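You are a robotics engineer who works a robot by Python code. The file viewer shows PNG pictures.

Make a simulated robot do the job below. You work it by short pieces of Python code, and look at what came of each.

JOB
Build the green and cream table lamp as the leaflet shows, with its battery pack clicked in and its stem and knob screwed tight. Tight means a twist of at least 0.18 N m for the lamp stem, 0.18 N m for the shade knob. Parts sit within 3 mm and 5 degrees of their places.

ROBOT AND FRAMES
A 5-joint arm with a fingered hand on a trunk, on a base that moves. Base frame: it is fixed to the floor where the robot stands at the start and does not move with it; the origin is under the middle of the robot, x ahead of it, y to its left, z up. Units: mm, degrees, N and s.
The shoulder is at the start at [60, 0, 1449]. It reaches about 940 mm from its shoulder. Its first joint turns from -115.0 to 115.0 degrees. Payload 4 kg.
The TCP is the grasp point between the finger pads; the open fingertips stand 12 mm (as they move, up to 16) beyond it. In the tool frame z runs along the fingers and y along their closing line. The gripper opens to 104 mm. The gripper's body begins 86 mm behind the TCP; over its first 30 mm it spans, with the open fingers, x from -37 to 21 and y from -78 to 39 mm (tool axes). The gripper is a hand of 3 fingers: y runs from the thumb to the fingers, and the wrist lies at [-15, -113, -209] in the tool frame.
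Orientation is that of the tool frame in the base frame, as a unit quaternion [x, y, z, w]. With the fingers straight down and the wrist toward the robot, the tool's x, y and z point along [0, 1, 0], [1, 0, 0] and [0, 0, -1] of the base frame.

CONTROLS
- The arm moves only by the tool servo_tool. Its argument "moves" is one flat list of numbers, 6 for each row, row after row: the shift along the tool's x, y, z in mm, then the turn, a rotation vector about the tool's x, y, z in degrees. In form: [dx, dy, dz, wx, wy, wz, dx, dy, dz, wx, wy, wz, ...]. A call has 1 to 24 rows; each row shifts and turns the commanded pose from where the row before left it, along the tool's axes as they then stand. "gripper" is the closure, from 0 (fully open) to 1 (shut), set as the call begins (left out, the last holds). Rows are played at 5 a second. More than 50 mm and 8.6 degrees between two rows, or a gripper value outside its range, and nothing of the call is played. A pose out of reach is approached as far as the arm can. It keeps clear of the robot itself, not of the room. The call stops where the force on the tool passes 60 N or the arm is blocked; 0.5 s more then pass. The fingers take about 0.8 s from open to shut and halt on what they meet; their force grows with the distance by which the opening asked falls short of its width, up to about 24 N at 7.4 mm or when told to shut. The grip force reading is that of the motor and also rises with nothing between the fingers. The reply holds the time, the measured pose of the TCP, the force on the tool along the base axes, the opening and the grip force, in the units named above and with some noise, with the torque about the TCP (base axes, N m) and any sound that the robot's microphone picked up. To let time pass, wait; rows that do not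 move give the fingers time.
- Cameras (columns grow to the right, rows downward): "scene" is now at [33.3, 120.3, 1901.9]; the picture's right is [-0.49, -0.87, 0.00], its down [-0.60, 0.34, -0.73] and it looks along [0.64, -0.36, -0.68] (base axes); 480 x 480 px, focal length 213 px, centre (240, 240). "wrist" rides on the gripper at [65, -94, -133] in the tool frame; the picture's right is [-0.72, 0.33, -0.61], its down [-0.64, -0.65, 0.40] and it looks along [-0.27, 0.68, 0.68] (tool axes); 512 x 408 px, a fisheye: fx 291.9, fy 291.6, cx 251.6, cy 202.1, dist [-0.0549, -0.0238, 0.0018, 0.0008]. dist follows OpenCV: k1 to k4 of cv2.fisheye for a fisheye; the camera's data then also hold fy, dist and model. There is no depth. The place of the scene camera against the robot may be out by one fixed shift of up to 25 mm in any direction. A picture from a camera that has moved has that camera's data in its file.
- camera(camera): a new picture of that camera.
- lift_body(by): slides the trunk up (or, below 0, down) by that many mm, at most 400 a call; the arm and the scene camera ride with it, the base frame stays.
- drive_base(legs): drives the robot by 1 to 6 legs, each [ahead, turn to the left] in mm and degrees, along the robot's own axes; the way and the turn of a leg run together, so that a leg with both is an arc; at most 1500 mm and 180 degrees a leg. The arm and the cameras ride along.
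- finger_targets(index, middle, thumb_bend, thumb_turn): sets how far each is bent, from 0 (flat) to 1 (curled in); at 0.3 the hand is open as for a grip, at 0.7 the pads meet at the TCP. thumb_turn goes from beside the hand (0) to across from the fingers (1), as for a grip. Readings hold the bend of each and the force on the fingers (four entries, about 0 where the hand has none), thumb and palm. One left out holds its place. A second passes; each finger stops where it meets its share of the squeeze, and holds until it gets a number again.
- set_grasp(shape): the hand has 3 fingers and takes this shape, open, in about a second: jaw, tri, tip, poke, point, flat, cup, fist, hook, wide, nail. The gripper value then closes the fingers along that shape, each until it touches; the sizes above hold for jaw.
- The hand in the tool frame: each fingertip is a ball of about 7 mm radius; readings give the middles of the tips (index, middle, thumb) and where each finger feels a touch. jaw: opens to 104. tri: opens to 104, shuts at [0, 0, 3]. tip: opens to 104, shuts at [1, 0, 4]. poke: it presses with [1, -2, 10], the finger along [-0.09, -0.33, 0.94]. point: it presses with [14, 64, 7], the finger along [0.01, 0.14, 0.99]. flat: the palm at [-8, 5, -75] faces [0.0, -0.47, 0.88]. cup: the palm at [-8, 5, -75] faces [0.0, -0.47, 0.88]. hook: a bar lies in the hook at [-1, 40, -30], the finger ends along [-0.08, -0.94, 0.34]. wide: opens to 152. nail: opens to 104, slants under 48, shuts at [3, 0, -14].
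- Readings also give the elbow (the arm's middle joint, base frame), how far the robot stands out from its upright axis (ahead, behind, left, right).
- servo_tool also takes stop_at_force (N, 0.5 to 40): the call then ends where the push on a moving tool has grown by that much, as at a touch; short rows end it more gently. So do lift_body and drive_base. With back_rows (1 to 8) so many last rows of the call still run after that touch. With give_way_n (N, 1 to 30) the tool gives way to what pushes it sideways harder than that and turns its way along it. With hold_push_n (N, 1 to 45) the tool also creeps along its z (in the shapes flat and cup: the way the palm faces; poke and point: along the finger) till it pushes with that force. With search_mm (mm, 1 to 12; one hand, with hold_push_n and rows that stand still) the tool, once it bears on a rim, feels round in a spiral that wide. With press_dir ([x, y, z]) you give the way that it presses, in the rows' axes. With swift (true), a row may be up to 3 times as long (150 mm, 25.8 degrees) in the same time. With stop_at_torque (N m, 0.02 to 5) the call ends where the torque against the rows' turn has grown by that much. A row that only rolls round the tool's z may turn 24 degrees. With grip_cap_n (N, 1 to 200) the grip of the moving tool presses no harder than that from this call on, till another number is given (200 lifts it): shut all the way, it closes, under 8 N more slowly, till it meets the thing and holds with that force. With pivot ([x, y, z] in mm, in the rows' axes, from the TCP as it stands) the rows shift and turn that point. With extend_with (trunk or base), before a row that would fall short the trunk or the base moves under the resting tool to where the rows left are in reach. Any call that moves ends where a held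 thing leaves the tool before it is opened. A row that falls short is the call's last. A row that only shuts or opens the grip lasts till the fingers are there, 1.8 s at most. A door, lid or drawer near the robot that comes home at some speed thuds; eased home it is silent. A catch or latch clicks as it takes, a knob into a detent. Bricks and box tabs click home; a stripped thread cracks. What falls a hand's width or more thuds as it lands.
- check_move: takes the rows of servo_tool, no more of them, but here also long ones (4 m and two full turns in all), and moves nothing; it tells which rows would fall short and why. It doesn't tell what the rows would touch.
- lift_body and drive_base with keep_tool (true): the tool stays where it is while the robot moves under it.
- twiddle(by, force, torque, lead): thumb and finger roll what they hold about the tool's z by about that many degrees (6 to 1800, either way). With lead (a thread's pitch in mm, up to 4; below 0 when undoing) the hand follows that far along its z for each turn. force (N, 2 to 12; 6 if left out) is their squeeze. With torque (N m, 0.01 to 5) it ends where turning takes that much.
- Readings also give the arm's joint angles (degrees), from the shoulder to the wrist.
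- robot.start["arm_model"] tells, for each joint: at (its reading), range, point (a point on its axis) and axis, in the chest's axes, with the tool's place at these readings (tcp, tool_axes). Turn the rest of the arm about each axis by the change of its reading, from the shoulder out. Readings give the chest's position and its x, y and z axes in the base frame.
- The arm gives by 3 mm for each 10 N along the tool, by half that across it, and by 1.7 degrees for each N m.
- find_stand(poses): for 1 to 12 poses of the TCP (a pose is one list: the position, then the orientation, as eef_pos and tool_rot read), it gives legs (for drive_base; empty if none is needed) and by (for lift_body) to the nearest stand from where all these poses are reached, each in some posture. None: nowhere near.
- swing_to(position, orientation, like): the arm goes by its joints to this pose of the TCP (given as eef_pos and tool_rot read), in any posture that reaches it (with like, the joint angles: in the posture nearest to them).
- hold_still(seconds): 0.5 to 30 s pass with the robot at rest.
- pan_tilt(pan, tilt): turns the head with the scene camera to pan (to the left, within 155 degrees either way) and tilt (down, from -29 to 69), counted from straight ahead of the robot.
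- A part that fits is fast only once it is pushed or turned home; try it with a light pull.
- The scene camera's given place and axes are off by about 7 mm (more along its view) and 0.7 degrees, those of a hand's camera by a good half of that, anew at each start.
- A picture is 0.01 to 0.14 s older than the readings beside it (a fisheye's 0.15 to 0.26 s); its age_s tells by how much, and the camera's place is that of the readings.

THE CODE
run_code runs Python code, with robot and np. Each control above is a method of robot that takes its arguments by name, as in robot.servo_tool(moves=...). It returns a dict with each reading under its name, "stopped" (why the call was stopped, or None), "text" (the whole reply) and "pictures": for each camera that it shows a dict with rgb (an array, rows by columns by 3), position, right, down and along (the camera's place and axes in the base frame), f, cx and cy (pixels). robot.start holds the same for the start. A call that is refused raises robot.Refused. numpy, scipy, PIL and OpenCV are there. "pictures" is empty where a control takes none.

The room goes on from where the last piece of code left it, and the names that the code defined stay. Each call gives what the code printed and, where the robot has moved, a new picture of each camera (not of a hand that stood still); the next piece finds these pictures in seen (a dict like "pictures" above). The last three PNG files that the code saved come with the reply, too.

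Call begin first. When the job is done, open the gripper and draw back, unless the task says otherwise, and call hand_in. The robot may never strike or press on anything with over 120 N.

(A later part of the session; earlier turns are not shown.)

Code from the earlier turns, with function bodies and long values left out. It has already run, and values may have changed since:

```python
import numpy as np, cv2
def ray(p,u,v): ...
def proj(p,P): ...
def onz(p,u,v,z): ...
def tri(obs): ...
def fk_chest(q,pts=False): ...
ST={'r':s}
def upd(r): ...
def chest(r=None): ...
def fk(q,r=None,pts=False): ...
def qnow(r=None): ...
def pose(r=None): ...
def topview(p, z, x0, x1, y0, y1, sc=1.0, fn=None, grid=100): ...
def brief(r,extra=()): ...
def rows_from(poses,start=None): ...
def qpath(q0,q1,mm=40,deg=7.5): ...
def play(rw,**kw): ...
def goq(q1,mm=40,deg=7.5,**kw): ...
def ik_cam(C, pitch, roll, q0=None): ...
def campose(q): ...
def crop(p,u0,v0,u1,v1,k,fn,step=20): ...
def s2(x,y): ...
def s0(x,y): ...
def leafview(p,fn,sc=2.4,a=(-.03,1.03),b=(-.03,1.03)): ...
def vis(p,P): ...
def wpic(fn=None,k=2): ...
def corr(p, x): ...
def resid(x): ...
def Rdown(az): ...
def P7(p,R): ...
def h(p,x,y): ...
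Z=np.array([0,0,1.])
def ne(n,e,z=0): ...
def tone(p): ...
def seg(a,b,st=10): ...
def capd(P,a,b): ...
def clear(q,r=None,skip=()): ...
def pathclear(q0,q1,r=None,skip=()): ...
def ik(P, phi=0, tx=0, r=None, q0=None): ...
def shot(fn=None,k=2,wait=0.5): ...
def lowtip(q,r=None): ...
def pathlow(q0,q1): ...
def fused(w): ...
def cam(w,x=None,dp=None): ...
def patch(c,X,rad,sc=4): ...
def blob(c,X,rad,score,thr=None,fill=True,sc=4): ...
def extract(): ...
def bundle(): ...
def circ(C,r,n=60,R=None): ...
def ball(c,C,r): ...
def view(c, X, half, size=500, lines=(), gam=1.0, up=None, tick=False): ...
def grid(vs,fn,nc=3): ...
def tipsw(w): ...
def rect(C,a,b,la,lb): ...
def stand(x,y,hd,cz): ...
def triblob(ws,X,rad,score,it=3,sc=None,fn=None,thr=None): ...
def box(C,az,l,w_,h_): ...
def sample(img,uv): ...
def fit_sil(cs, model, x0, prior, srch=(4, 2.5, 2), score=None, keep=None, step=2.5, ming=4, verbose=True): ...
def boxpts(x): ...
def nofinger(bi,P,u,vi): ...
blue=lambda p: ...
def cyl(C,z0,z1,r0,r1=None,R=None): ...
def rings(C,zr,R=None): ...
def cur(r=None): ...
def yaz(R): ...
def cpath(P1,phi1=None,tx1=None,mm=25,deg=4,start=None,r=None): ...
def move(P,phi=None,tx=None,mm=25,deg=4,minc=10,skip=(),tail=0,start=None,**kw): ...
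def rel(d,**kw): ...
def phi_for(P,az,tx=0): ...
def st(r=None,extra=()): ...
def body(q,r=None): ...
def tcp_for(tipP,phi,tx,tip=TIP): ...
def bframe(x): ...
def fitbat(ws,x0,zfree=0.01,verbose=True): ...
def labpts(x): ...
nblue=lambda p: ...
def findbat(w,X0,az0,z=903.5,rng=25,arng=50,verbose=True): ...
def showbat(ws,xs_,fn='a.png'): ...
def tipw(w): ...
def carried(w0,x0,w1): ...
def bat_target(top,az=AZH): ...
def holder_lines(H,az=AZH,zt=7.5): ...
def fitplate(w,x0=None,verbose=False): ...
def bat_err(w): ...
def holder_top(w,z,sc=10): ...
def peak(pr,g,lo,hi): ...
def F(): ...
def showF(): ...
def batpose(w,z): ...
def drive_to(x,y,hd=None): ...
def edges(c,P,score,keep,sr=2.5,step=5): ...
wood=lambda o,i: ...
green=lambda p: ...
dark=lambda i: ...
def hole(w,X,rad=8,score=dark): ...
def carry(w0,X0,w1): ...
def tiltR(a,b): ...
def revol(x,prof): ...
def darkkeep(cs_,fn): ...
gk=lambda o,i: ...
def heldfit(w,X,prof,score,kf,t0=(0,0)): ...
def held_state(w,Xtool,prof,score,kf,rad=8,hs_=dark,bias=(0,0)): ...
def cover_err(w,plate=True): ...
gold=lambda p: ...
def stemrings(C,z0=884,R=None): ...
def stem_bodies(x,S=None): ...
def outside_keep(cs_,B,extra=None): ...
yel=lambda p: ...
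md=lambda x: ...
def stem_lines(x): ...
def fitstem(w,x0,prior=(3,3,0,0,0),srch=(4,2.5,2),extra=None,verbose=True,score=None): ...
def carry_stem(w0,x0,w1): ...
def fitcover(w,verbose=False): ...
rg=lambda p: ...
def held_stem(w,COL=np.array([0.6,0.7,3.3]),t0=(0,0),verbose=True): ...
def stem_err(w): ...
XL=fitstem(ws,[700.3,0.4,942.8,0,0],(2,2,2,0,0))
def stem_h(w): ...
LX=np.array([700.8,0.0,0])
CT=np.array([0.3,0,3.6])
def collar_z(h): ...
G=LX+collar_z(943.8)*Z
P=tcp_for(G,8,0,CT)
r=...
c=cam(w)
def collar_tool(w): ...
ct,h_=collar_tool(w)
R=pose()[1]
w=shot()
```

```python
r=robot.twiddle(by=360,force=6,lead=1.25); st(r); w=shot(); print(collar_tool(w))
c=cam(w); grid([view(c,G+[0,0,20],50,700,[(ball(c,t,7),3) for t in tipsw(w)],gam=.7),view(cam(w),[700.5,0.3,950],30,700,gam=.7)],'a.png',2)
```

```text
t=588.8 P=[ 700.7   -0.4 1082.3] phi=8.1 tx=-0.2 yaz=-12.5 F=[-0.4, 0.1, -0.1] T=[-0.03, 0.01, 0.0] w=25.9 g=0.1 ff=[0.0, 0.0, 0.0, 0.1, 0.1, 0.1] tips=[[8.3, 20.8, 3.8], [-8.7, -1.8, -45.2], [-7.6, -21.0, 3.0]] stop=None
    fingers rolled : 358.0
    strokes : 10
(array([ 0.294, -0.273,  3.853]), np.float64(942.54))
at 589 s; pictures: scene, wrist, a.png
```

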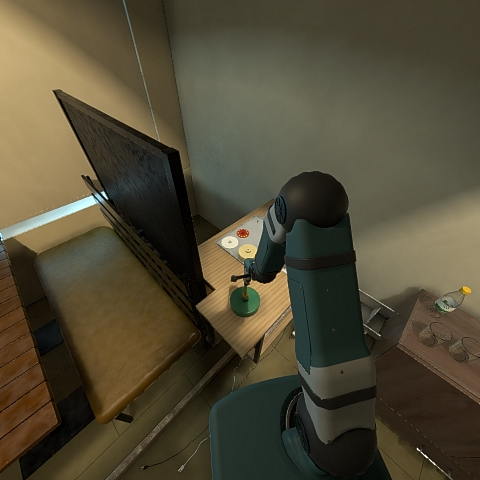

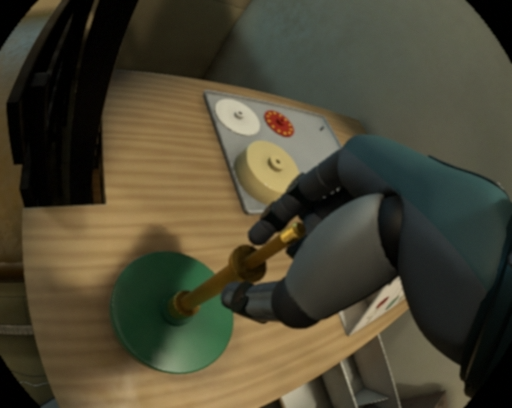

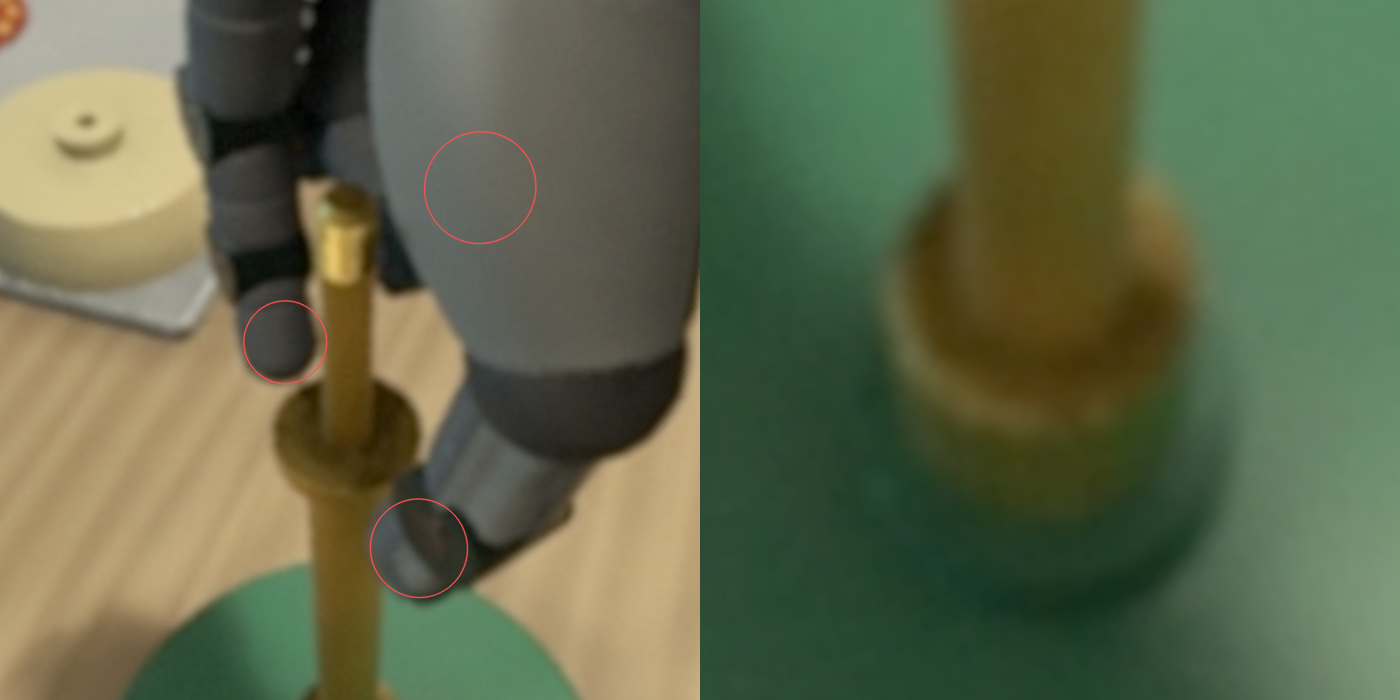

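```python
for i in range(6):
    ct,h_=collar_tool(w); R=pose()[1]; d=R@(ct-np.array([0.3,-0.4,3.0]))
    if np.linalg.norm(d)>0.6: rel(d,tail=1)
    r=upd(robot.twiddle(by=360,force=6,lead=1.5)); w=shot(); print(r.get('fingers rolled'),r.get('strokes'),r['stopped'],r.get('heard'),collar_tool(w),fitcover(w).round(1))
    if r['stopped']: break
c=cam(w); grid([view(c,G+[0,0,20],50,700,[(ball(c,t,7),3) for t in tipsw(w)],gam=.7),view(cam(w),[700.5,0.3,950],30,700,gam=.7)],'a.png',2)
```

```text
358.0 10 None None (array([ 0.739, -0.668,  3.297]), np.float64(940.15)) [699.5   0.3   0. ]
359.0 11 None None (array([ 0.552, -0.421,  3.65 ]), np.float64(938.77)) [699.3   1.3   0. ]
115.0 3 it turns too hard, or the strokes slip, at about 0.08 N m None (array([ 0.078, -0.552,  2.544]), np.float64(938.98)) [699.4   0.5   0. ]
at 648 s; pictures: scene, wrist, a.png
```

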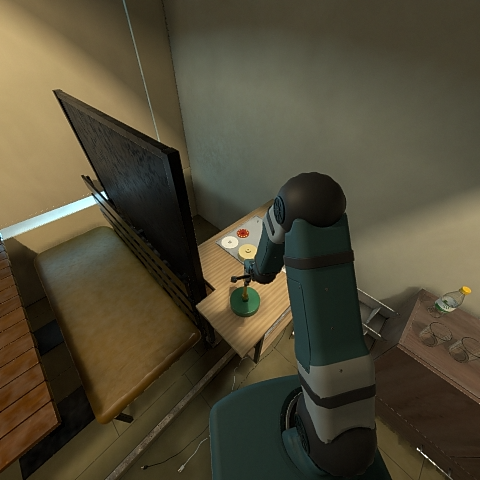

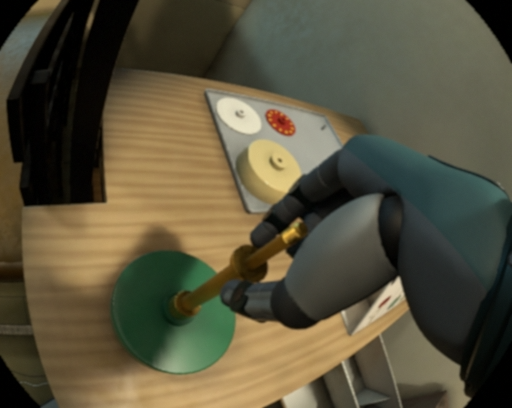

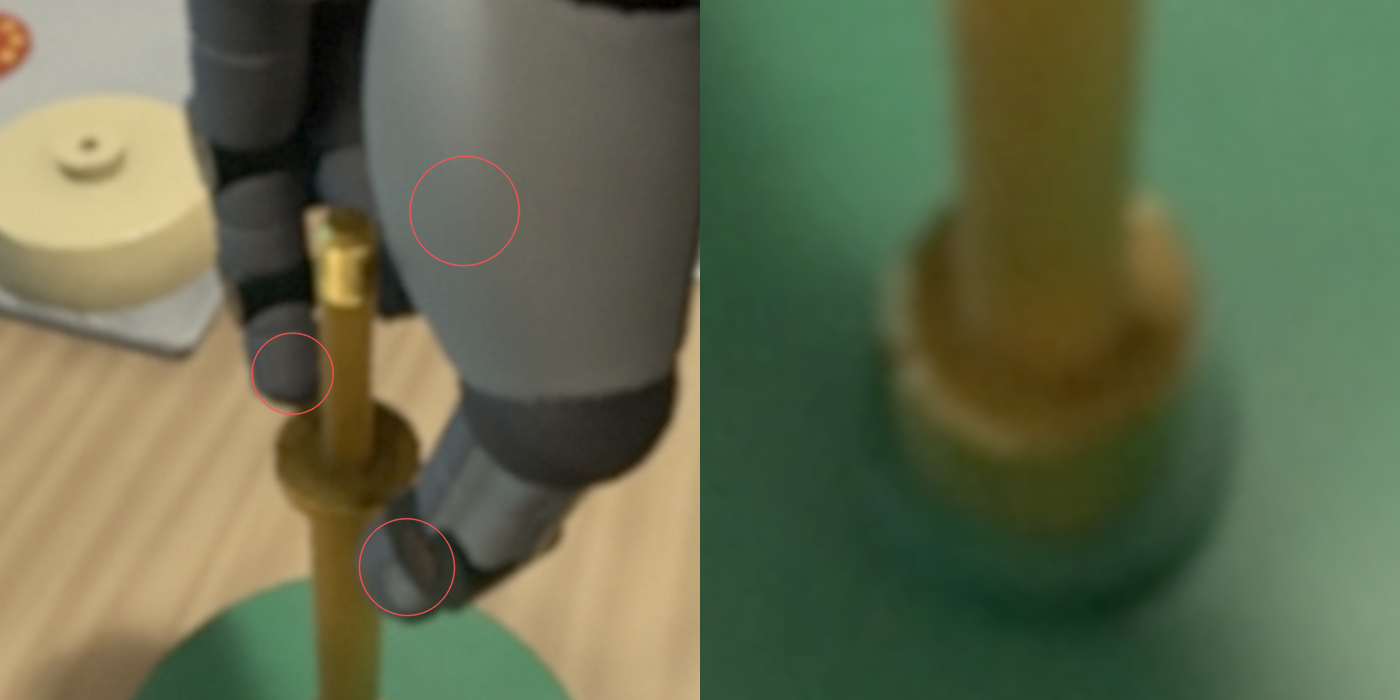

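```python
def torq(n=8):
    rs=[robot.hold_still(seconds=0.5) for _ in range(n)]; upd(rs[-1])
    return np.mean([r['torque'] for r in rs],0).round(3),np.mean([r['mean force'] for r in rs],0).round(2)
print('zero',torq(10))
r=upd(robot.twiddle(by=120,force=12,lead=0.1)); w=shot(); print(r.get('fingers rolled'),r.get('strokes'),r['stopped'],r.get('heard'),collar_tool(w),fitcover(w).round(1)); st()
```

```text
zero (array([-0.001,  0.002,  0.008]), array([ 0.07,  0.14, -0.02]))
72.0 2 it turns too hard, or the strokes slip, at about 0.07 N m None (array([ 0.033, -0.552,  2.67 ]), np.float64(938.9)) [699.5   0.5   0. ]
t=660.7 P=[ 700.7    0.3 1077.7] phi=8.1 tx=-0.2 yaz=-12.5 F=[0.22, -0.07, -0.21] T=[0.01, 0.01, -0.01] w=30.8 g=0.1 ff=[0.0, 0.1, 0.1, 0.1, 0.0, 0.1] tips=[[-0.1, 21.8, 5.6], [-7.4, -3.4, -46.9], [-0.1, -22.7, 3.3]] stop=None
at 661 s; pictures: scene, wrist
```

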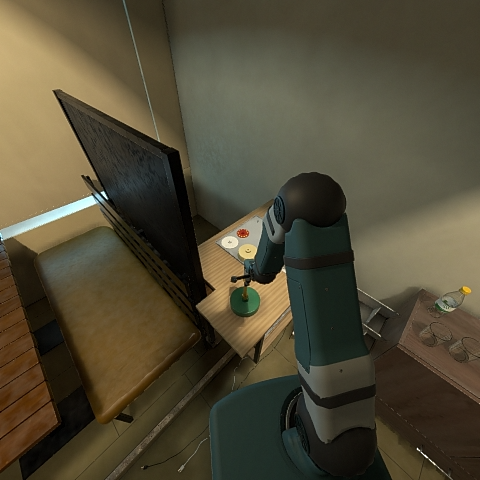

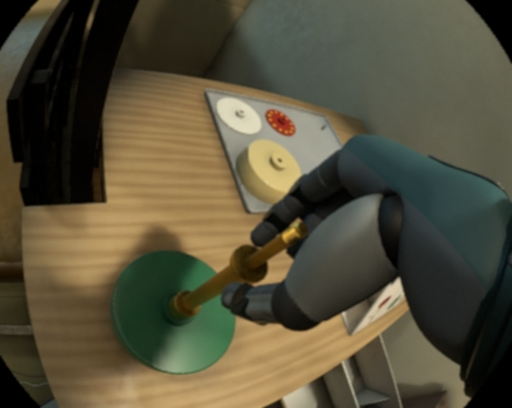

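```python
def pivot_to(phi1,pt=np.array([0.3,-0.4,3.3]),tx=None,dz=0,deg=1.5,**kw):
    P0,f0,t0=cur(); R0_=fk(qnow())[1]; G_=P0+R0_@pt; tx=t0 if tx is None else tx
    n=max(1,int(np.ceil(abs(phi1-f0)/deg))); q=qnow(); ps=[]
    for t in np.linspace(0,1,n+1):
        f=f0+(phi1-f0)*t; tt=t0+(tx-t0)*t; P=tcp_for(G_+dz*t*Z,f,tt,pt); q,_=ik(P,f,tt,q0=q); ps.append(fk(q))
    r=play(rows_from(ps[1:],ps[0]),**kw)
    if r['stopped']: print('STOPPED',r['stopped'])
    return r
def rep(n=4):
    T,Fm=torq(n); r=ST['r']; print(f"phi={cur()[1]:.1f} yaz={yaz(pose()[1]):.1f} T={T} F={Fm} g={r['grip_force']} ff={r['finger forces']} tips={r['fingertips']} touch={r.get('touch')} {r.get('heard','')}"); return T,Fm
robot.servo_tool(moves=[0]*6,gripper=0.74); robot.servo_tool(moves=[0]*12,gripper=0.85,grip_cap_n=4); rep()
robot.servo_tool(moves=[0]*12,gripper=0.90,grip_cap_n=10); rep()
for f in (11,14,17):
    pivot_to(f); T,Fm=rep()
    if np.hypot(*Fm[:2])>4: break
```

```text
phi=8.1 yaz=-12.5 T=[-0.002  0.007  0.015] F=[0.35 0.25 0.16] g=3.9 ff=[3.1, 0.1, 0.0, 0.0, 3.1, 0.1] tips=[[-0.1, 17.1, 4.1], [-9.8, -3.1, -55.0], [0.1, -19.5, 3.0]] touch=[[-1.1, 12.0, 4.4], None, [0.2, -12.1, 2.9]] 
phi=8.1 yaz=-12.5 T=[-0.005 -0.008 -0.012] F=[-0.56  0.62  0.14] g=9.8 ff=[9.0, 0.1, 0.1, 0.0, 9.6, 0.1] tips=[[0.4, 16.3, 3.7], [-9.3, -1.9, -58.8], [-0.8, -17.9, 3.1]] touch=[[0.2, 12.4, 4.0], None, [0.0, -12.0, 3.3]] 
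phi=10.9 yaz=-16.0 T=[-0.012 -0.008  0.05 ] F=[0.28 0.34 0.39] g=9.9 ff=[9.6, 0.0, 0.0, 0.0, 8.9, 0.0] tips=[[0.4, 16.3, 3.7], [-9.3, -1.9, -58.8], [0.2, -17.4, 2.8]] touch=[[-0.1, 12.0, 3.8], None, [-0.9, -12.4, 3.5]] 
phi=14.1 yaz=-20.2 T=[0.    0.01  0.048] F=[-0.34 -1.21  2.35] g=10.4 ff=[9.8, 0.1, 0.1, 0.0, 9.7, 0.1] tips=[[0.4, 16.3, 3.7], [-9.3, -1.9, -58.8], [0.2, -17.4, 2.8]] touch=[[0.2, 11.4, 4.0], None, [-0.3, -11.7, 2.8]] 
phi=16.7 yaz=-23.4 T=[-0.003 -0.002  0.08 ] F=[-0.21 -0.62  1.85] g=9.9 ff=[9.8, 0.0, 0.1, 0.0, 9.8, 0.1] tips=[[0.4, 16.3, 3.7], [-9.3, -1.9, -58.8], [0.2, -17.4, 2.8]] touch=[[0.6, 11.7, 4.2], None, [0.4, -12.0, 2.9]]
at 676 s; pictures: scene, wrist
```

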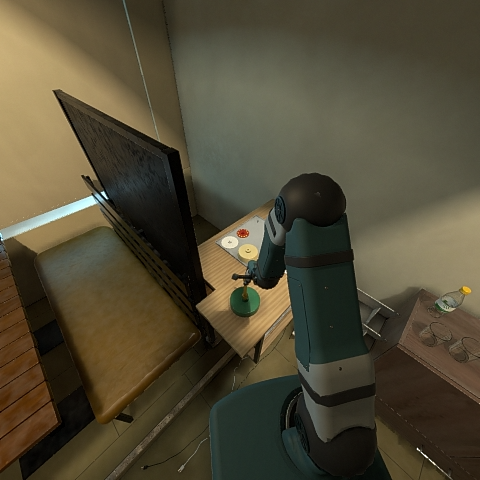

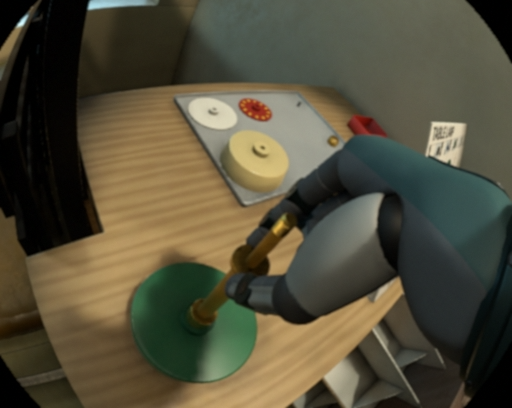

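```python
robot.servo_tool(moves=[0]*12,gripper=0.95,grip_cap_n=16); rep()
for f in (20,23,26,30):
    pivot_to(f); T,Fm=rep()
    if np.hypot(*Fm[:2])>4 or T[2]>0.25: break
w=shot('a.png'); print(fitcover(w))
```

```text
phi=16.7 yaz=-23.4 T=[-0.025 -0.048  0.072] F=[-0.46 -0.62  1.31] g=16.0 ff=[14.9, 0.1, 0.0, 0.0, 15.3, 0.0] tips=[[-0.2, 15.8, 3.3], [-9.3, -1.9, -58.8], [0.5, -17.7, 1.7]] touch=[[0.1, 11.9, 3.8], None, [0.1, -11.7, 1.9]] 
phi=20.2 yaz=-27.0 T=[-0.012  0.008  0.09 ] F=[-0.28  0.06  2.82] g=15.7 ff=[14.7, 0.1, 0.0, 0.1, 15.0, 0.0] tips=[[-0.2, 15.8, 3.3], [-9.3, -1.9, -58.8], [0.8, -16.1, 2.6]] touch=[[0.0, 12.4, 4.2], None, [0.4, -11.9, 3.2]] 
phi=23.1 yaz=-30.1 T=[0.    0.015 0.105] F=[-1.49  0.37  2.97] g=16.1 ff=[14.6, 0.0, 0.0, 0.0, 15.9, 0.1] tips=[[-0.2, 15.8, 3.3], [-9.3, -1.9, -58.8], [-0.2, -17.0, 3.0]] touch=[[-0.6, 12.2, 4.4], None, [-1.7, -11.4, 3.1]] 
phi=25.7 yaz=-32.9 T=[0.005 0.012 0.103] F=[-0.59  0.9   2.54] g=16.0 ff=[14.7, 0.1, 0.0, 0.0, 15.7, 0.0] tips=[[-0.2, 15.8, 3.3], [-9.3, -1.9, -58.8], [0.8, -16.6, 3.2]] touch=[[0.0, 11.5, 4.3], None, [-0.1, -11.4, 3.3]] 
phi=30.2 yaz=-36.9 T=[-0.025 -0.018  0.12 ] F=[ 0.61 -0.63  2.82] g=16.2 ff=[15.9, 0.1, 0.0, 0.0, 15.2, 0.1] tips=[[-0.2, 15.8, 3.3], [-9.3, -1.9, -58.8], [0.8, -16.6, 3.2]] touch=[[-0.4, 12.3, 4.3], None, [0.1, -12.4, 3.0]] 
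[699.189   1.016   0.   ]
at 691 s; pictures: scene, wrist, a.png
```

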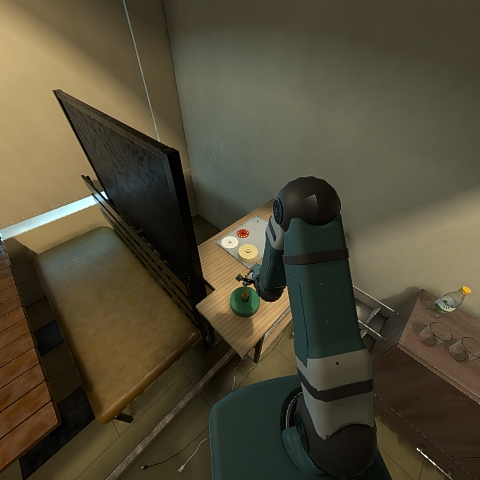

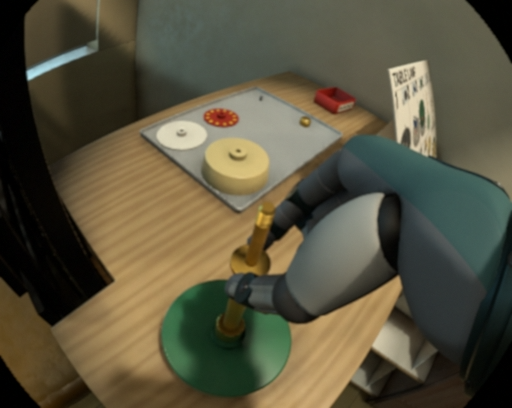

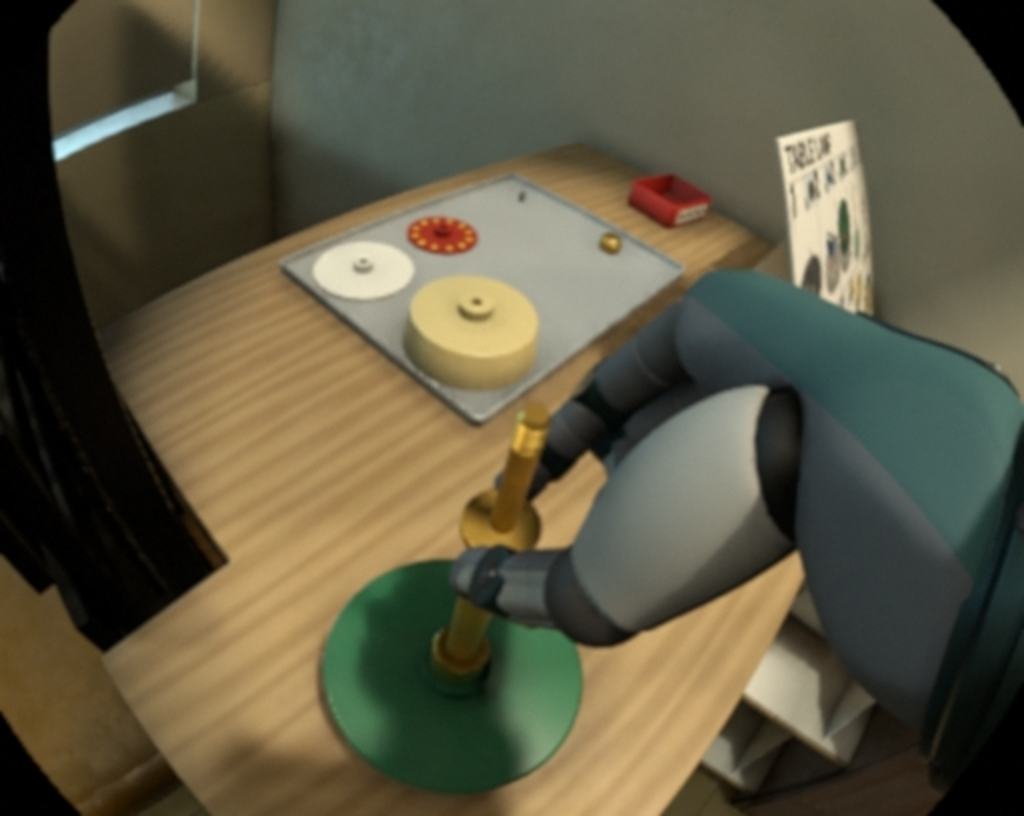

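```python
def regrip(f0,cap=18,g=0.97):
    robot.servo_tool(moves=[0]*6,gripper=0.66); upd(robot.hold_still(seconds=0.5)); pivot_to(f0,deg=3); w=shot()
    ct,h_=collar_tool(w); print('collar',ct.round(1),h_); R=pose()[1]; d=R@(ct-np.array([0.3,-0.4,3.2]))
    if np.linalg.norm(d)>0.7: rel(d,tail=1); w=shot(); print('  ->',collar_tool(w)[0].round(1))
    robot.servo_tool(moves=[0]*6,gripper=0.74); robot.servo_tool(moves=[0]*12,gripper=0.85,grip_cap_n=4)
    robot.servo_tool(moves=[0]*12,gripper=g,grip_cap_n=cap); return rep()
regrip(7)
for f in (12,16,20,24,28,32):
    pivot_to(f); T,Fm=rep()
    if np.hypot(*Fm[:2])>4 or T[2]>0.25: break
```

```text
collar [-0.5 -1.6  2.1] 939.25
  -> [0.8 0.  3.6]
phi=7.0 yaz=-10.9 T=[-0.003  0.    -0.02 ] F=[ 0.28 -1.44  2.09] g=17.8 ff=[17.1, 0.0, 0.0, 0.1, 16.6, 0.1] tips=[[2.0, 16.3, 4.1], [-7.4, -2.9, -57.9], [0.9, -17.1, 3.7]] touch=[[1.7, 12.5, 4.5], None, [-0.1, -12.2, 3.2]] 
phi=11.8 yaz=-17.5 T=[-0.005 -0.003  0.092] F=[-0.59  1.08  2.9 ] g=18.3 ff=[17.2, 0.0, 0.0, 0.0, 17.8, 0.0] tips=[[0.9, 15.4, 3.9], [-8.0, -3.0, -59.4], [-0.3, -16.7, 2.1]] touch=[[1.5, 11.7, 3.0], None, [1.5, -12.2, 3.3]] 
phi=16.3 yaz=-22.9 T=[-0.002 -0.01   0.115] F=[0.82 0.11 1.55] g=18.5 ff=[17.7, 0.1, 0.1, 0.0, 16.8, 0.0] tips=[[0.5, 15.7, 4.7], [-8.0, -3.0, -59.4], [2.4, -17.9, 0.9]] touch=[[0.7, 12.3, 4.8], None, [2.1, -11.4, 2.9]] 
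phi=20.3 yaz=-27.3 T=[ 0.048 -0.065 -0.035] F=[5.48 3.84 7.51] g=18.2 ff=[14.1, 0.0, 0.1, 0.1, 16.2, 0.0] tips=[[1.2, 11.2, 3.2], [-8.0, -3.0, -59.4], [8.2, -11.4, 1.2]] touch=[[-0.8, 9.2, 5.0], None, [3.6, -12.4, 9.6]]
at 712 s; pictures: scene, wrist
```

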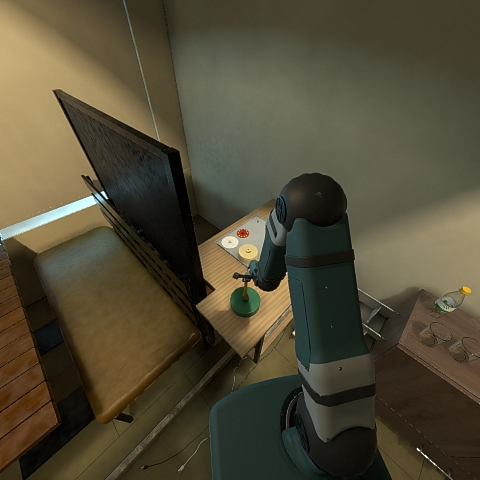

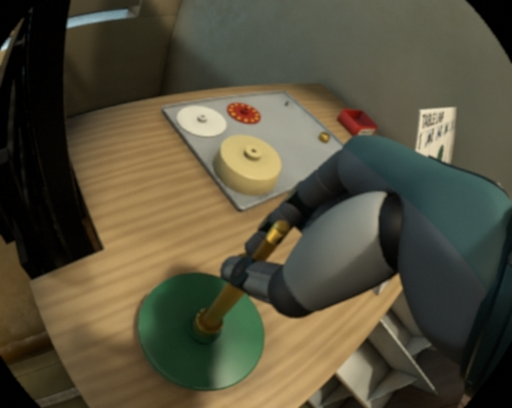

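```python
r=robot.servo_tool(moves=[0]*6*3, gripper=0.85, grip_cap_n=4); upd(r); print(r['text'])
r=robot.servo_tool(moves=[0]*6*3, gripper=0.66); upd(r); print(r['text'])
```

```text
time: 714.2
eef_pos: [705.4, -0.9, 1084.9]
tool_rot: [0.84, 0.512, 0.159, -0.086]
wrist_force: [4.0, 2.4, 7.0]
mean force: [1.67, 1.9, 2.95]
torque: [0.07, 0.06, -0.04]
width: 16.0
grip_force: 0.1
shape: tip
bend: [0.63, 0.93, 0.64, 1.0]
finger forces: [0.0, 0.0, 0.1, 0.1, 8.5, 0.0]
fingertips: [[-0.1, 16.1, 4.0], [-8.6, -3.9, -48.3], [3.2, -14.1, 2.8]]
touch: [-, -, [0.1, -14.6, 10.1]]
joint angles: [-1.0, 36.7, 0.0, 131.4, 0.0, -30.7, 31.5]
elbow: [453.5, -22.9, 1612.6]
joints allow a turn about the tool's z of: [0.0, 0.0]
trunk travel left (down, up): [-876.0, 114.0]
robot x, y, heading: [159.3, -5.9, -3.8]
stands out: [582.0, 286.0, 326.0, 326.0]
chest position: [159.9, -4.0, 1361.8]
chest axes: [[0.998, -0.064, 0.0001], [0.064, 0.998, -0.0005], [-0.0001, 0.0005, 1.0]]
head pan, tilt: [-9.9, 45.0]
time: 716.4
eef_pos: [705.0, -0.8, 1084.7]
tool_rot: [0.839, 0.516, 0.148, -0.091]
wrist_force: [0.7, 0.4, 0.1]
mean force: [0.48, 0.45, 0.81]
torque: [-0.01, 0.01, -0.02]
width: 35.1
grip_force: 0.0
shape: tip
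bend: [0.56, 0.93, 0.56, 1.0]
finger forces: [0.1, 0.1, 0.1, 0.1, 0.1, 0.1]
fingertips: [[-0.4, 24.5, 4.1], [-9.0, -4.5, -46.6], [0.1, -26.1, 3.3]]
joint angles: [-1.0, 36.4, 0.0, 131.0, 0.0, -28.8, 31.0]
elbow: [453.9, -18.5, 1614.7]
joints allow a turn about the tool's z of: [0.0, 0.0]
trunk travel left (down, up): [-876.0, 114.0]
robot x, y, heading: [159.2, -5.9, -3.8]
stands out: [589.0, 286.0, 326.0, 326.0]
chest position: [160.1, -5.1, 1361.9]
chest axes: [[0.9979, -0.0641, 0.0], [0.0641, 0.9979, -0.0001], [0.0, 0.0001, 1.0]]
head pan, tilt: [-9.9, 45.0]
at 716 s; pictures: scene, wrist
```

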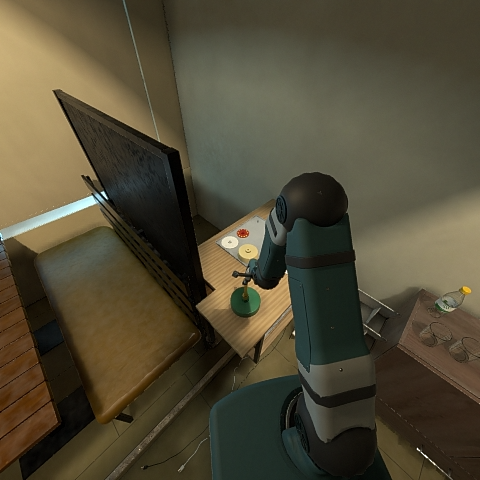

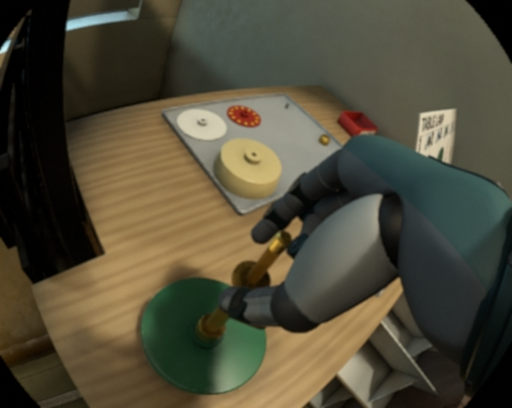

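```python
w=shot('w.png')
print(cur())
print(fitcover(w)); print(stem_h(w)); print(collar_tool(w))
print(torq(8))
print(robot.start['arm_model'])
```

```text
(array([ 705.1,   -0.8, 1084.9]), np.float64(19.979995323514014), np.float64(-0.0847239214997892))
[697.598  -1.397   0.   ]
(np.float64(940.09), np.float64(0.04), np.float64(11.47))
(array([-6.956, -5.531,  6.592]), np.float64(940.09))
(array([-0.005,  0.004, -0.005]), array([-0.  , -0.09, -0.01]))
{'at': [33.79, 67.7, 0.0, 146.26, 0.0, -70.96, 0.49], 'range': [[-112.0, 112.0], [-18.0, 155.0], [0.0, 0.0], [2.0, 147.0], [0.0, 0.0], [-115.0, 115.0], [-172.0, 172.0]], 'point': [[60.0, 0.0, -99.9], [60.0, 0.0, 0.1], [138.2, -52.4, 38.7], [332.7, -182.5, 94.3], [305.8, -164.5, -20.7], [193.8, -89.6, -220.7], [228.8, -113.0, -276.6]], 'axis': [[0.0, 0.0, -1.0], [0.5561, 0.8311, 0.0], [0.0, 0.0, 0.0], [0.5561, 0.8311, 0.0], [0.0, 0.0, 0.0], [0.5561, 0.8311, 0.0], [0.5002, -0.3347, -0.7986]], 'slides': [False, False, False, False, False, False, False], 'tcp': [296.8, -139.9, -429.9], 'tool_axes': [[0.5618, 0.8273, 0.0052], [0.8273, -0.5618, 0.0], [0.0029, 0.0043, -1.0]]}
at 721 s; pictures: scene, wrist, w.png
```

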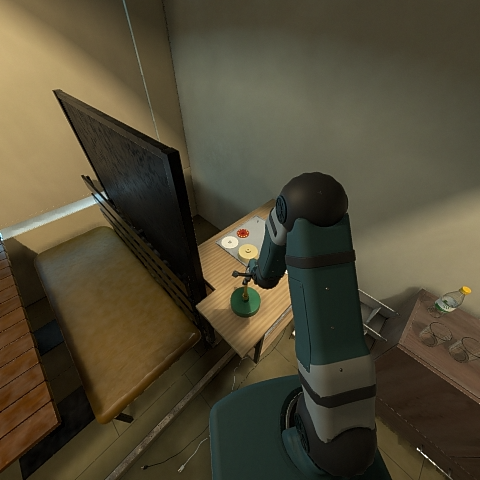

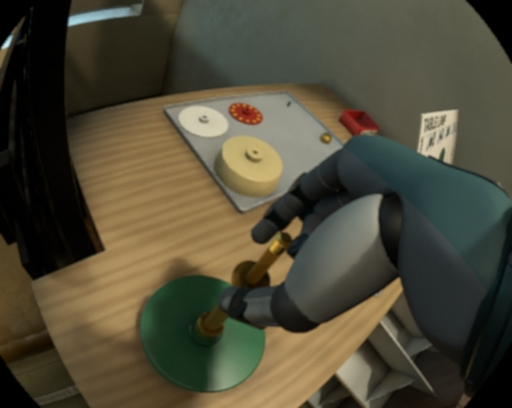

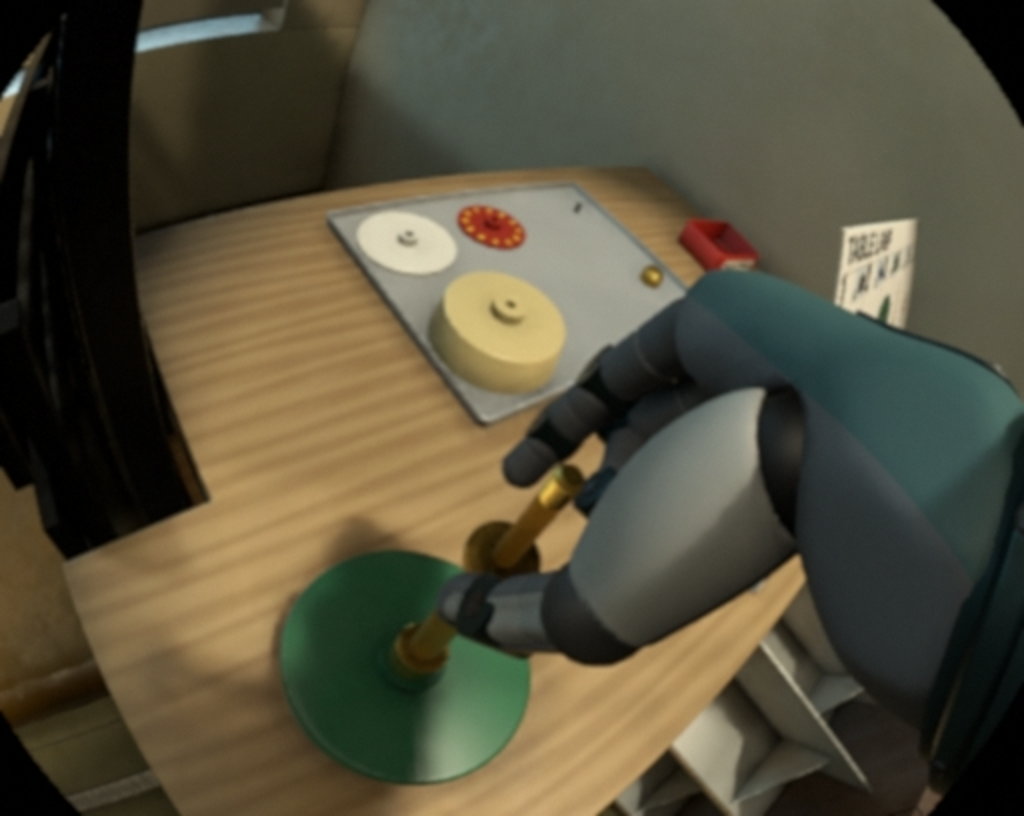

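```python
ct,h_=collar_tool(w); R=pose()[1]
d=R@(ct-np.array([0.0,-0.5,3.0])); print(d)
rel(d,tail=1,mm=4,stop_at_force=3); st()
w=shot(); print(collar_tool(w),fitcover(w))
pivot_to(9,deg=2); w=shot('w.png'); st(); print(collar_tool(w),fitcover(w))
def stemview(w,fn='v.png'):
    ct,h_=collar_tool(w); c=cam(w); p,R=c['fp']; Q=p+R@ct
    x=np.array([Q[0],Q[1],h_,0,0])
    v=view(c,Q+[0,0,10],55,600,stem_lines(x)+[ball(c,t,7) for t in tipsw(w)],gam=0.7)
    grid([v['rgb'],v],fn,2)
stemview(w)
```

```text
[-6.869 -2.468 -5.772]
t=721.9 P=[ 692.6   -3.3 1072.4] phi=19.9 tx=-0.2 yaz=-27.4 F=[0.2, -0.5, 0.8] T=[-0.01, 0.01, -0.02] w=35.1 g=0.0 ff=[0.0, 0.0, 0.1, 0.0, 0.0, 0.0] tips=[[-0.4, 24.5, 4.1], [-9.0, -4.5, -46.6], [0.1, -26.1, 3.3]] stop=None
(array([ 6.217,  3.725, -2.691]), np.float64(940.64)) [697.372  -0.953   0.   ]
t=724.4 P=[ 692.5   -3.5 1072.5] phi=9.1 tx=-0.1 yaz=-14.1 F=[-0.13, -0.11, 0.12] T=[0.01, 0.0, -0.03] w=35.1 g=0.1 ff=[0.0, 0.0, 0.0, 0.0, 0.0, 0.0] tips=[[-0.4, 24.5, 4.1], [-9.0, -4.5, -46.6], [0.1, -26.1, 3.3]] stop=None
(array([ 4.384,  5.592, -2.598]), np.float64(939.59)) [697.715  -0.569   0.   ]
at 724 s; pictures: scene, wrist, w.png, v.png
```

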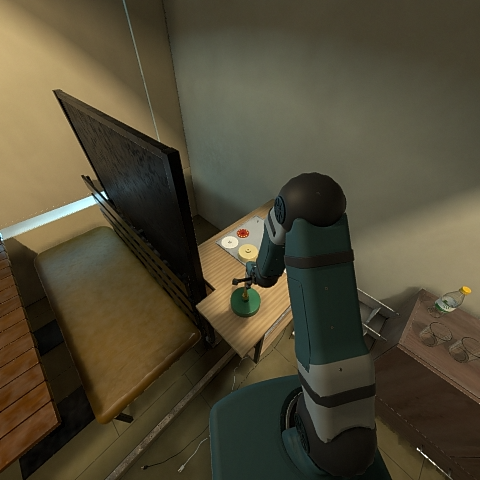

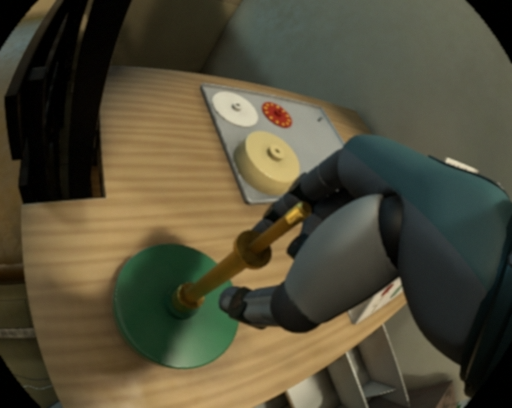

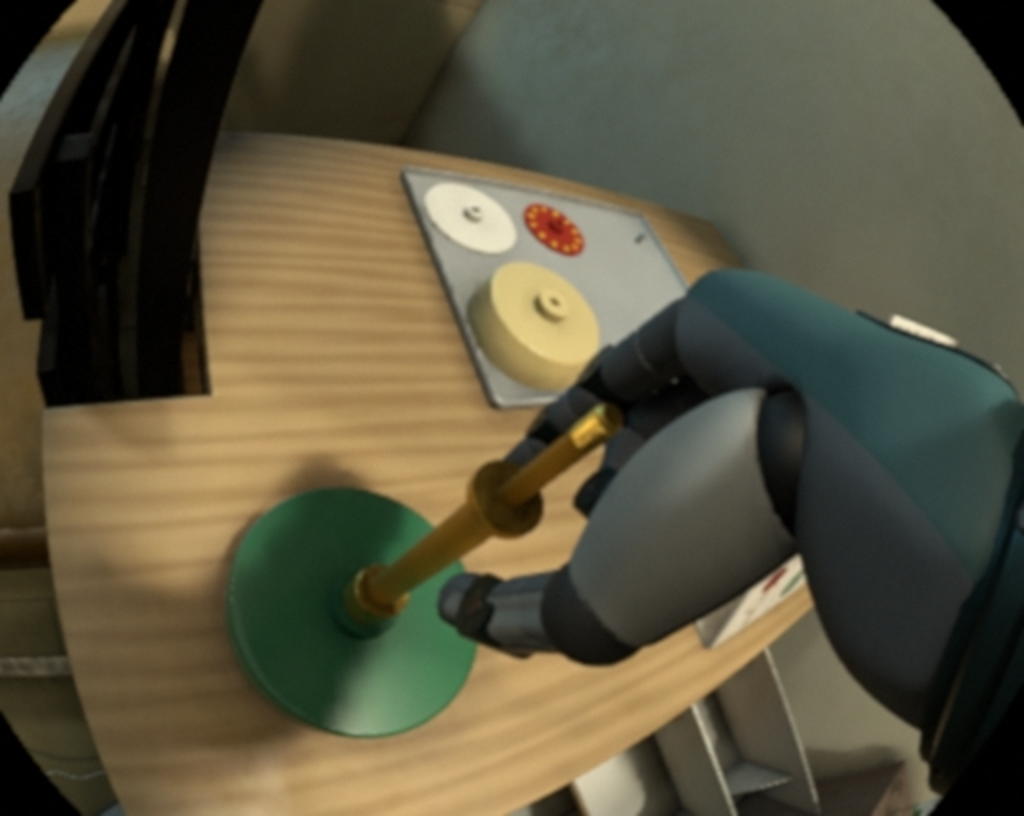

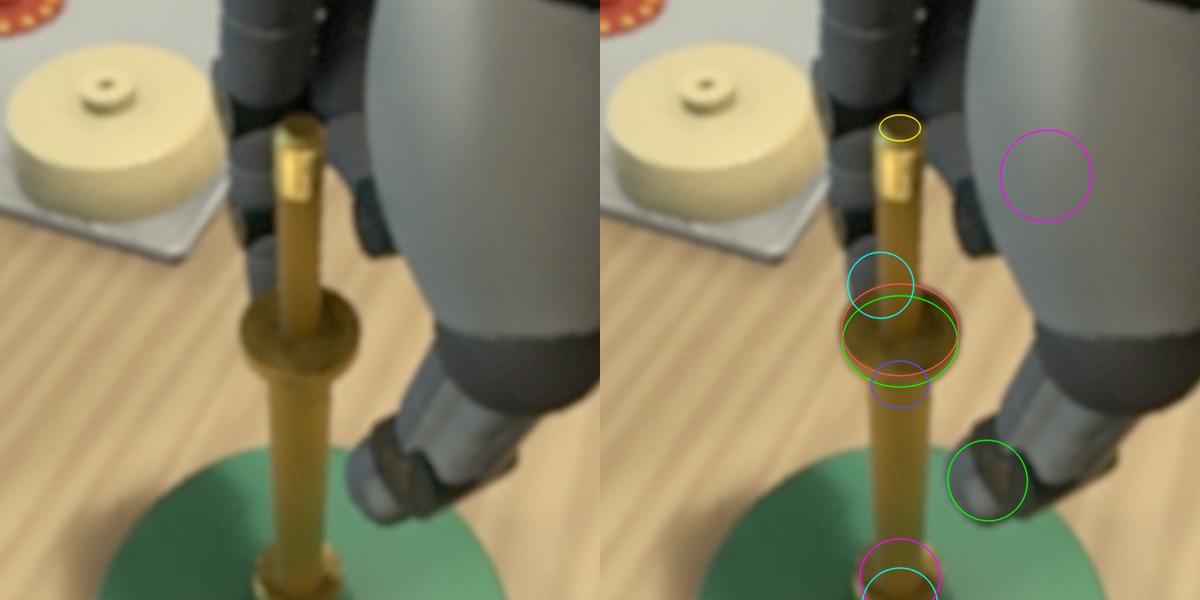

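```python
def centre(tgt=(0,-0.5,3.0),n=3,tol=0.6):
    for i in range(n):
        w=shot(); ct,h_=collar_tool(w); R=pose()[1]; d=R@(ct-np.array(tgt)); print('collar',ct.round(1),h_,'P',cam(w)['fp'][0].round(1),'q',qnow(),'d',d.round(1))
        if np.linalg.norm(d)<tol: break
        if i<n-1: rel(d,tail=1,mm=3)
    return w
w=centre(n=4); stemview(w)
```

```text
collar [ 4.3  5.7 -2.6] 939.57 P [ 692.1   -3.1 1072.1] q [ -1.4  36.7 130.  -24.7  14.9] d [6.8 1.8 6.2]
collar [ 0.8 -0.4  3.5] 939.45 P [ 698.8   -2.6 1078.6] q [ -1.5  36.  129.1 -23.1  15. ] d [ 0.3  0.8 -0.3]
collar [-0.9 -0.4  3. ] 939.22 P [ 699.2   -0.7 1078.1] q [ -1.8  36.  129.  -23.   14.8] d [-0.1 -0.9 -0.1]
collar [ 0.  -1.4  2.9] 939.47 P [ 699.9   -2.3 1078.2] q [ -1.6  36.1 128.8 -22.9  14.7] d [-0.8  0.2  0.1]
at 729 s; pictures: scene, wrist, v.png
```

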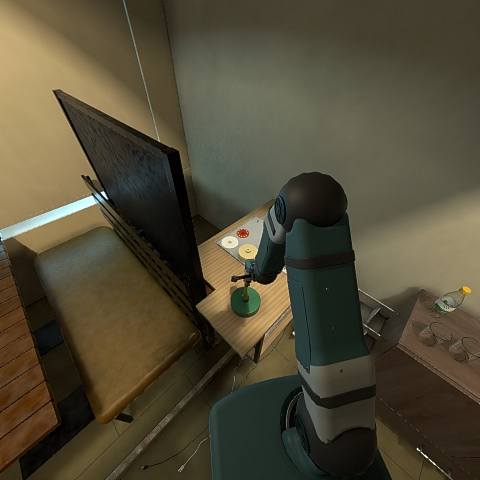

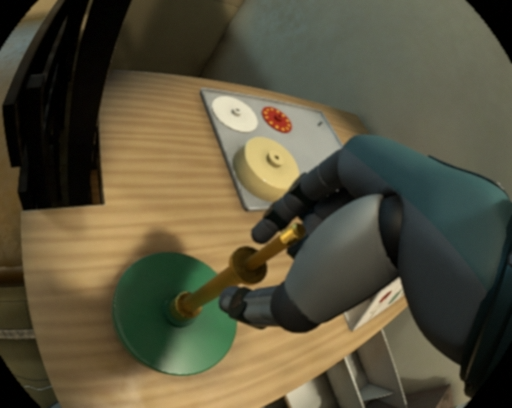

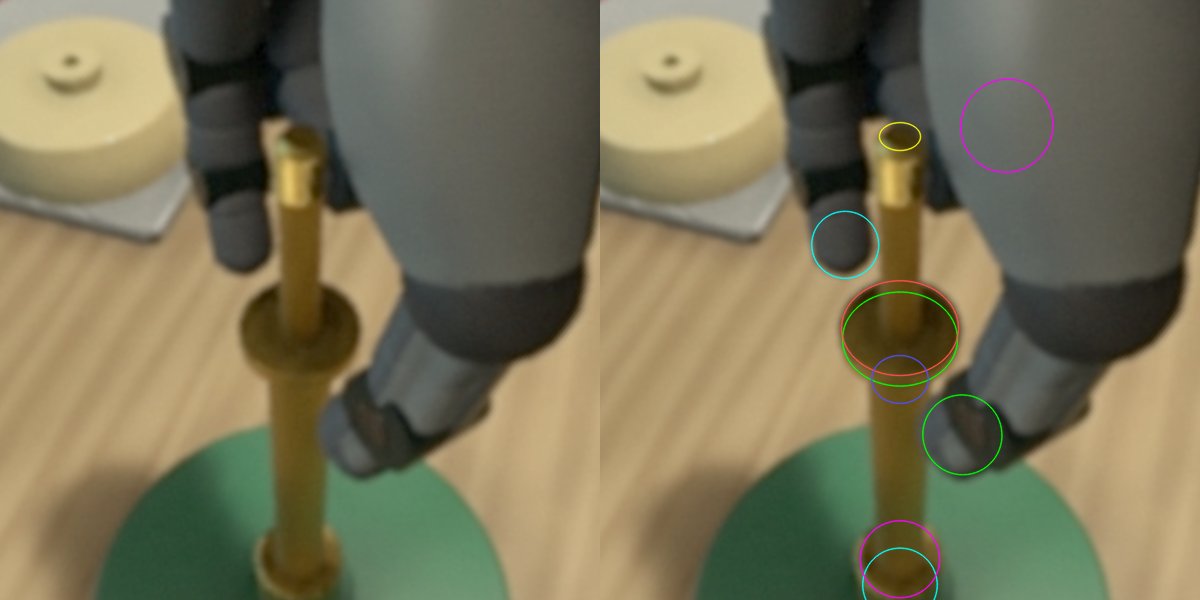

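```python
LOG=[]
def rep2(n=3):
    T,Fm=torq(n); r=ST['r']; P,f,t=cur(); R=pose()[1]; G=P+R@np.array([0.3,-0.4,3.3])
    LOG.append((r['time'],f,yaz(R),T[2],*Fm,*G))
    print(f"phi={f:.1f} tx={t:.1f} yaz={yaz(R):.1f} G={G.round(1)} T={T} F={Fm} ff={r['finger forces']} tips={r['fingertips'][0]},{r['fingertips'][2]} touch={r.get('touch')} {r.get('heard','')}"); return T,Fm,G
rep2()
robot.servo_tool(moves=[0]*6,gripper=0.74); robot.servo_tool(moves=[0]*12,gripper=0.85,grip_cap_n=4); rep2()
robot.servo_tool(moves=[0]*12,gripper=0.9,grip_cap_n=10); rep2()
w=shot(); stemview(w); print(ST['r'].keys())
```

```text
phi=9.0 tx=-0.1 yaz=-13.7 G=[ 699.6   -1.9 1075.2] T=[-0.007  0.007 -0.02 ] F=[ 0.09 -0.05 -0.21] ff=[0.1, 0.0, 0.0, 0.0, 0.0, 0.0] tips=[-0.4, 24.5, 4.1],[0.1, -26.1, 3.3] touch=None 
phi=9.0 tx=-0.1 yaz=-13.7 G=[ 700.    -1.8 1075. ] T=[0.01  0.023 0.003] F=[-0.73  0.25  0.07] ff=[2.5, 0.0, 0.1, 0.0, 3.5, 0.0] tips=[-0.5, 16.6, 3.9],[0.2, -18.8, 2.5] touch=[[-0.6, 11.1, 4.1], None, [0.5, -13.0, 2.0]] 
phi=9.0 tx=-0.1 yaz=-13.7 G=[ 699.8   -1.8 1074.9] T=[-0.01   0.013 -0.033] F=[-1.55  1.15  0.18] ff=[7.8, 0.0, 0.1, 0.0, 9.6, 0.0] tips=[1.2, 15.8, 4.5],[-0.2, -17.9, 3.1] touch=[[0.7, 11.5, 4.1], None, [0.6, -11.4, 3.1]] 
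dict_keys(['stopped', 'text', 'time', 'eef_pos', 'tool_rot', 'wrist_force', 'mean force', 'torque', 'width', 'grip_force', 'shape', 'bend', 'finger forces', 'fingertips', 'touch', 'joint angles', 'elbow', 'trunk travel left (down, up)', 'robot x, y, heading', 'stands out', 'chest position', 'chest axes', 'head pan, tilt', 'pictures'])
at 737 s; pictures: scene, wrist, v.png
```

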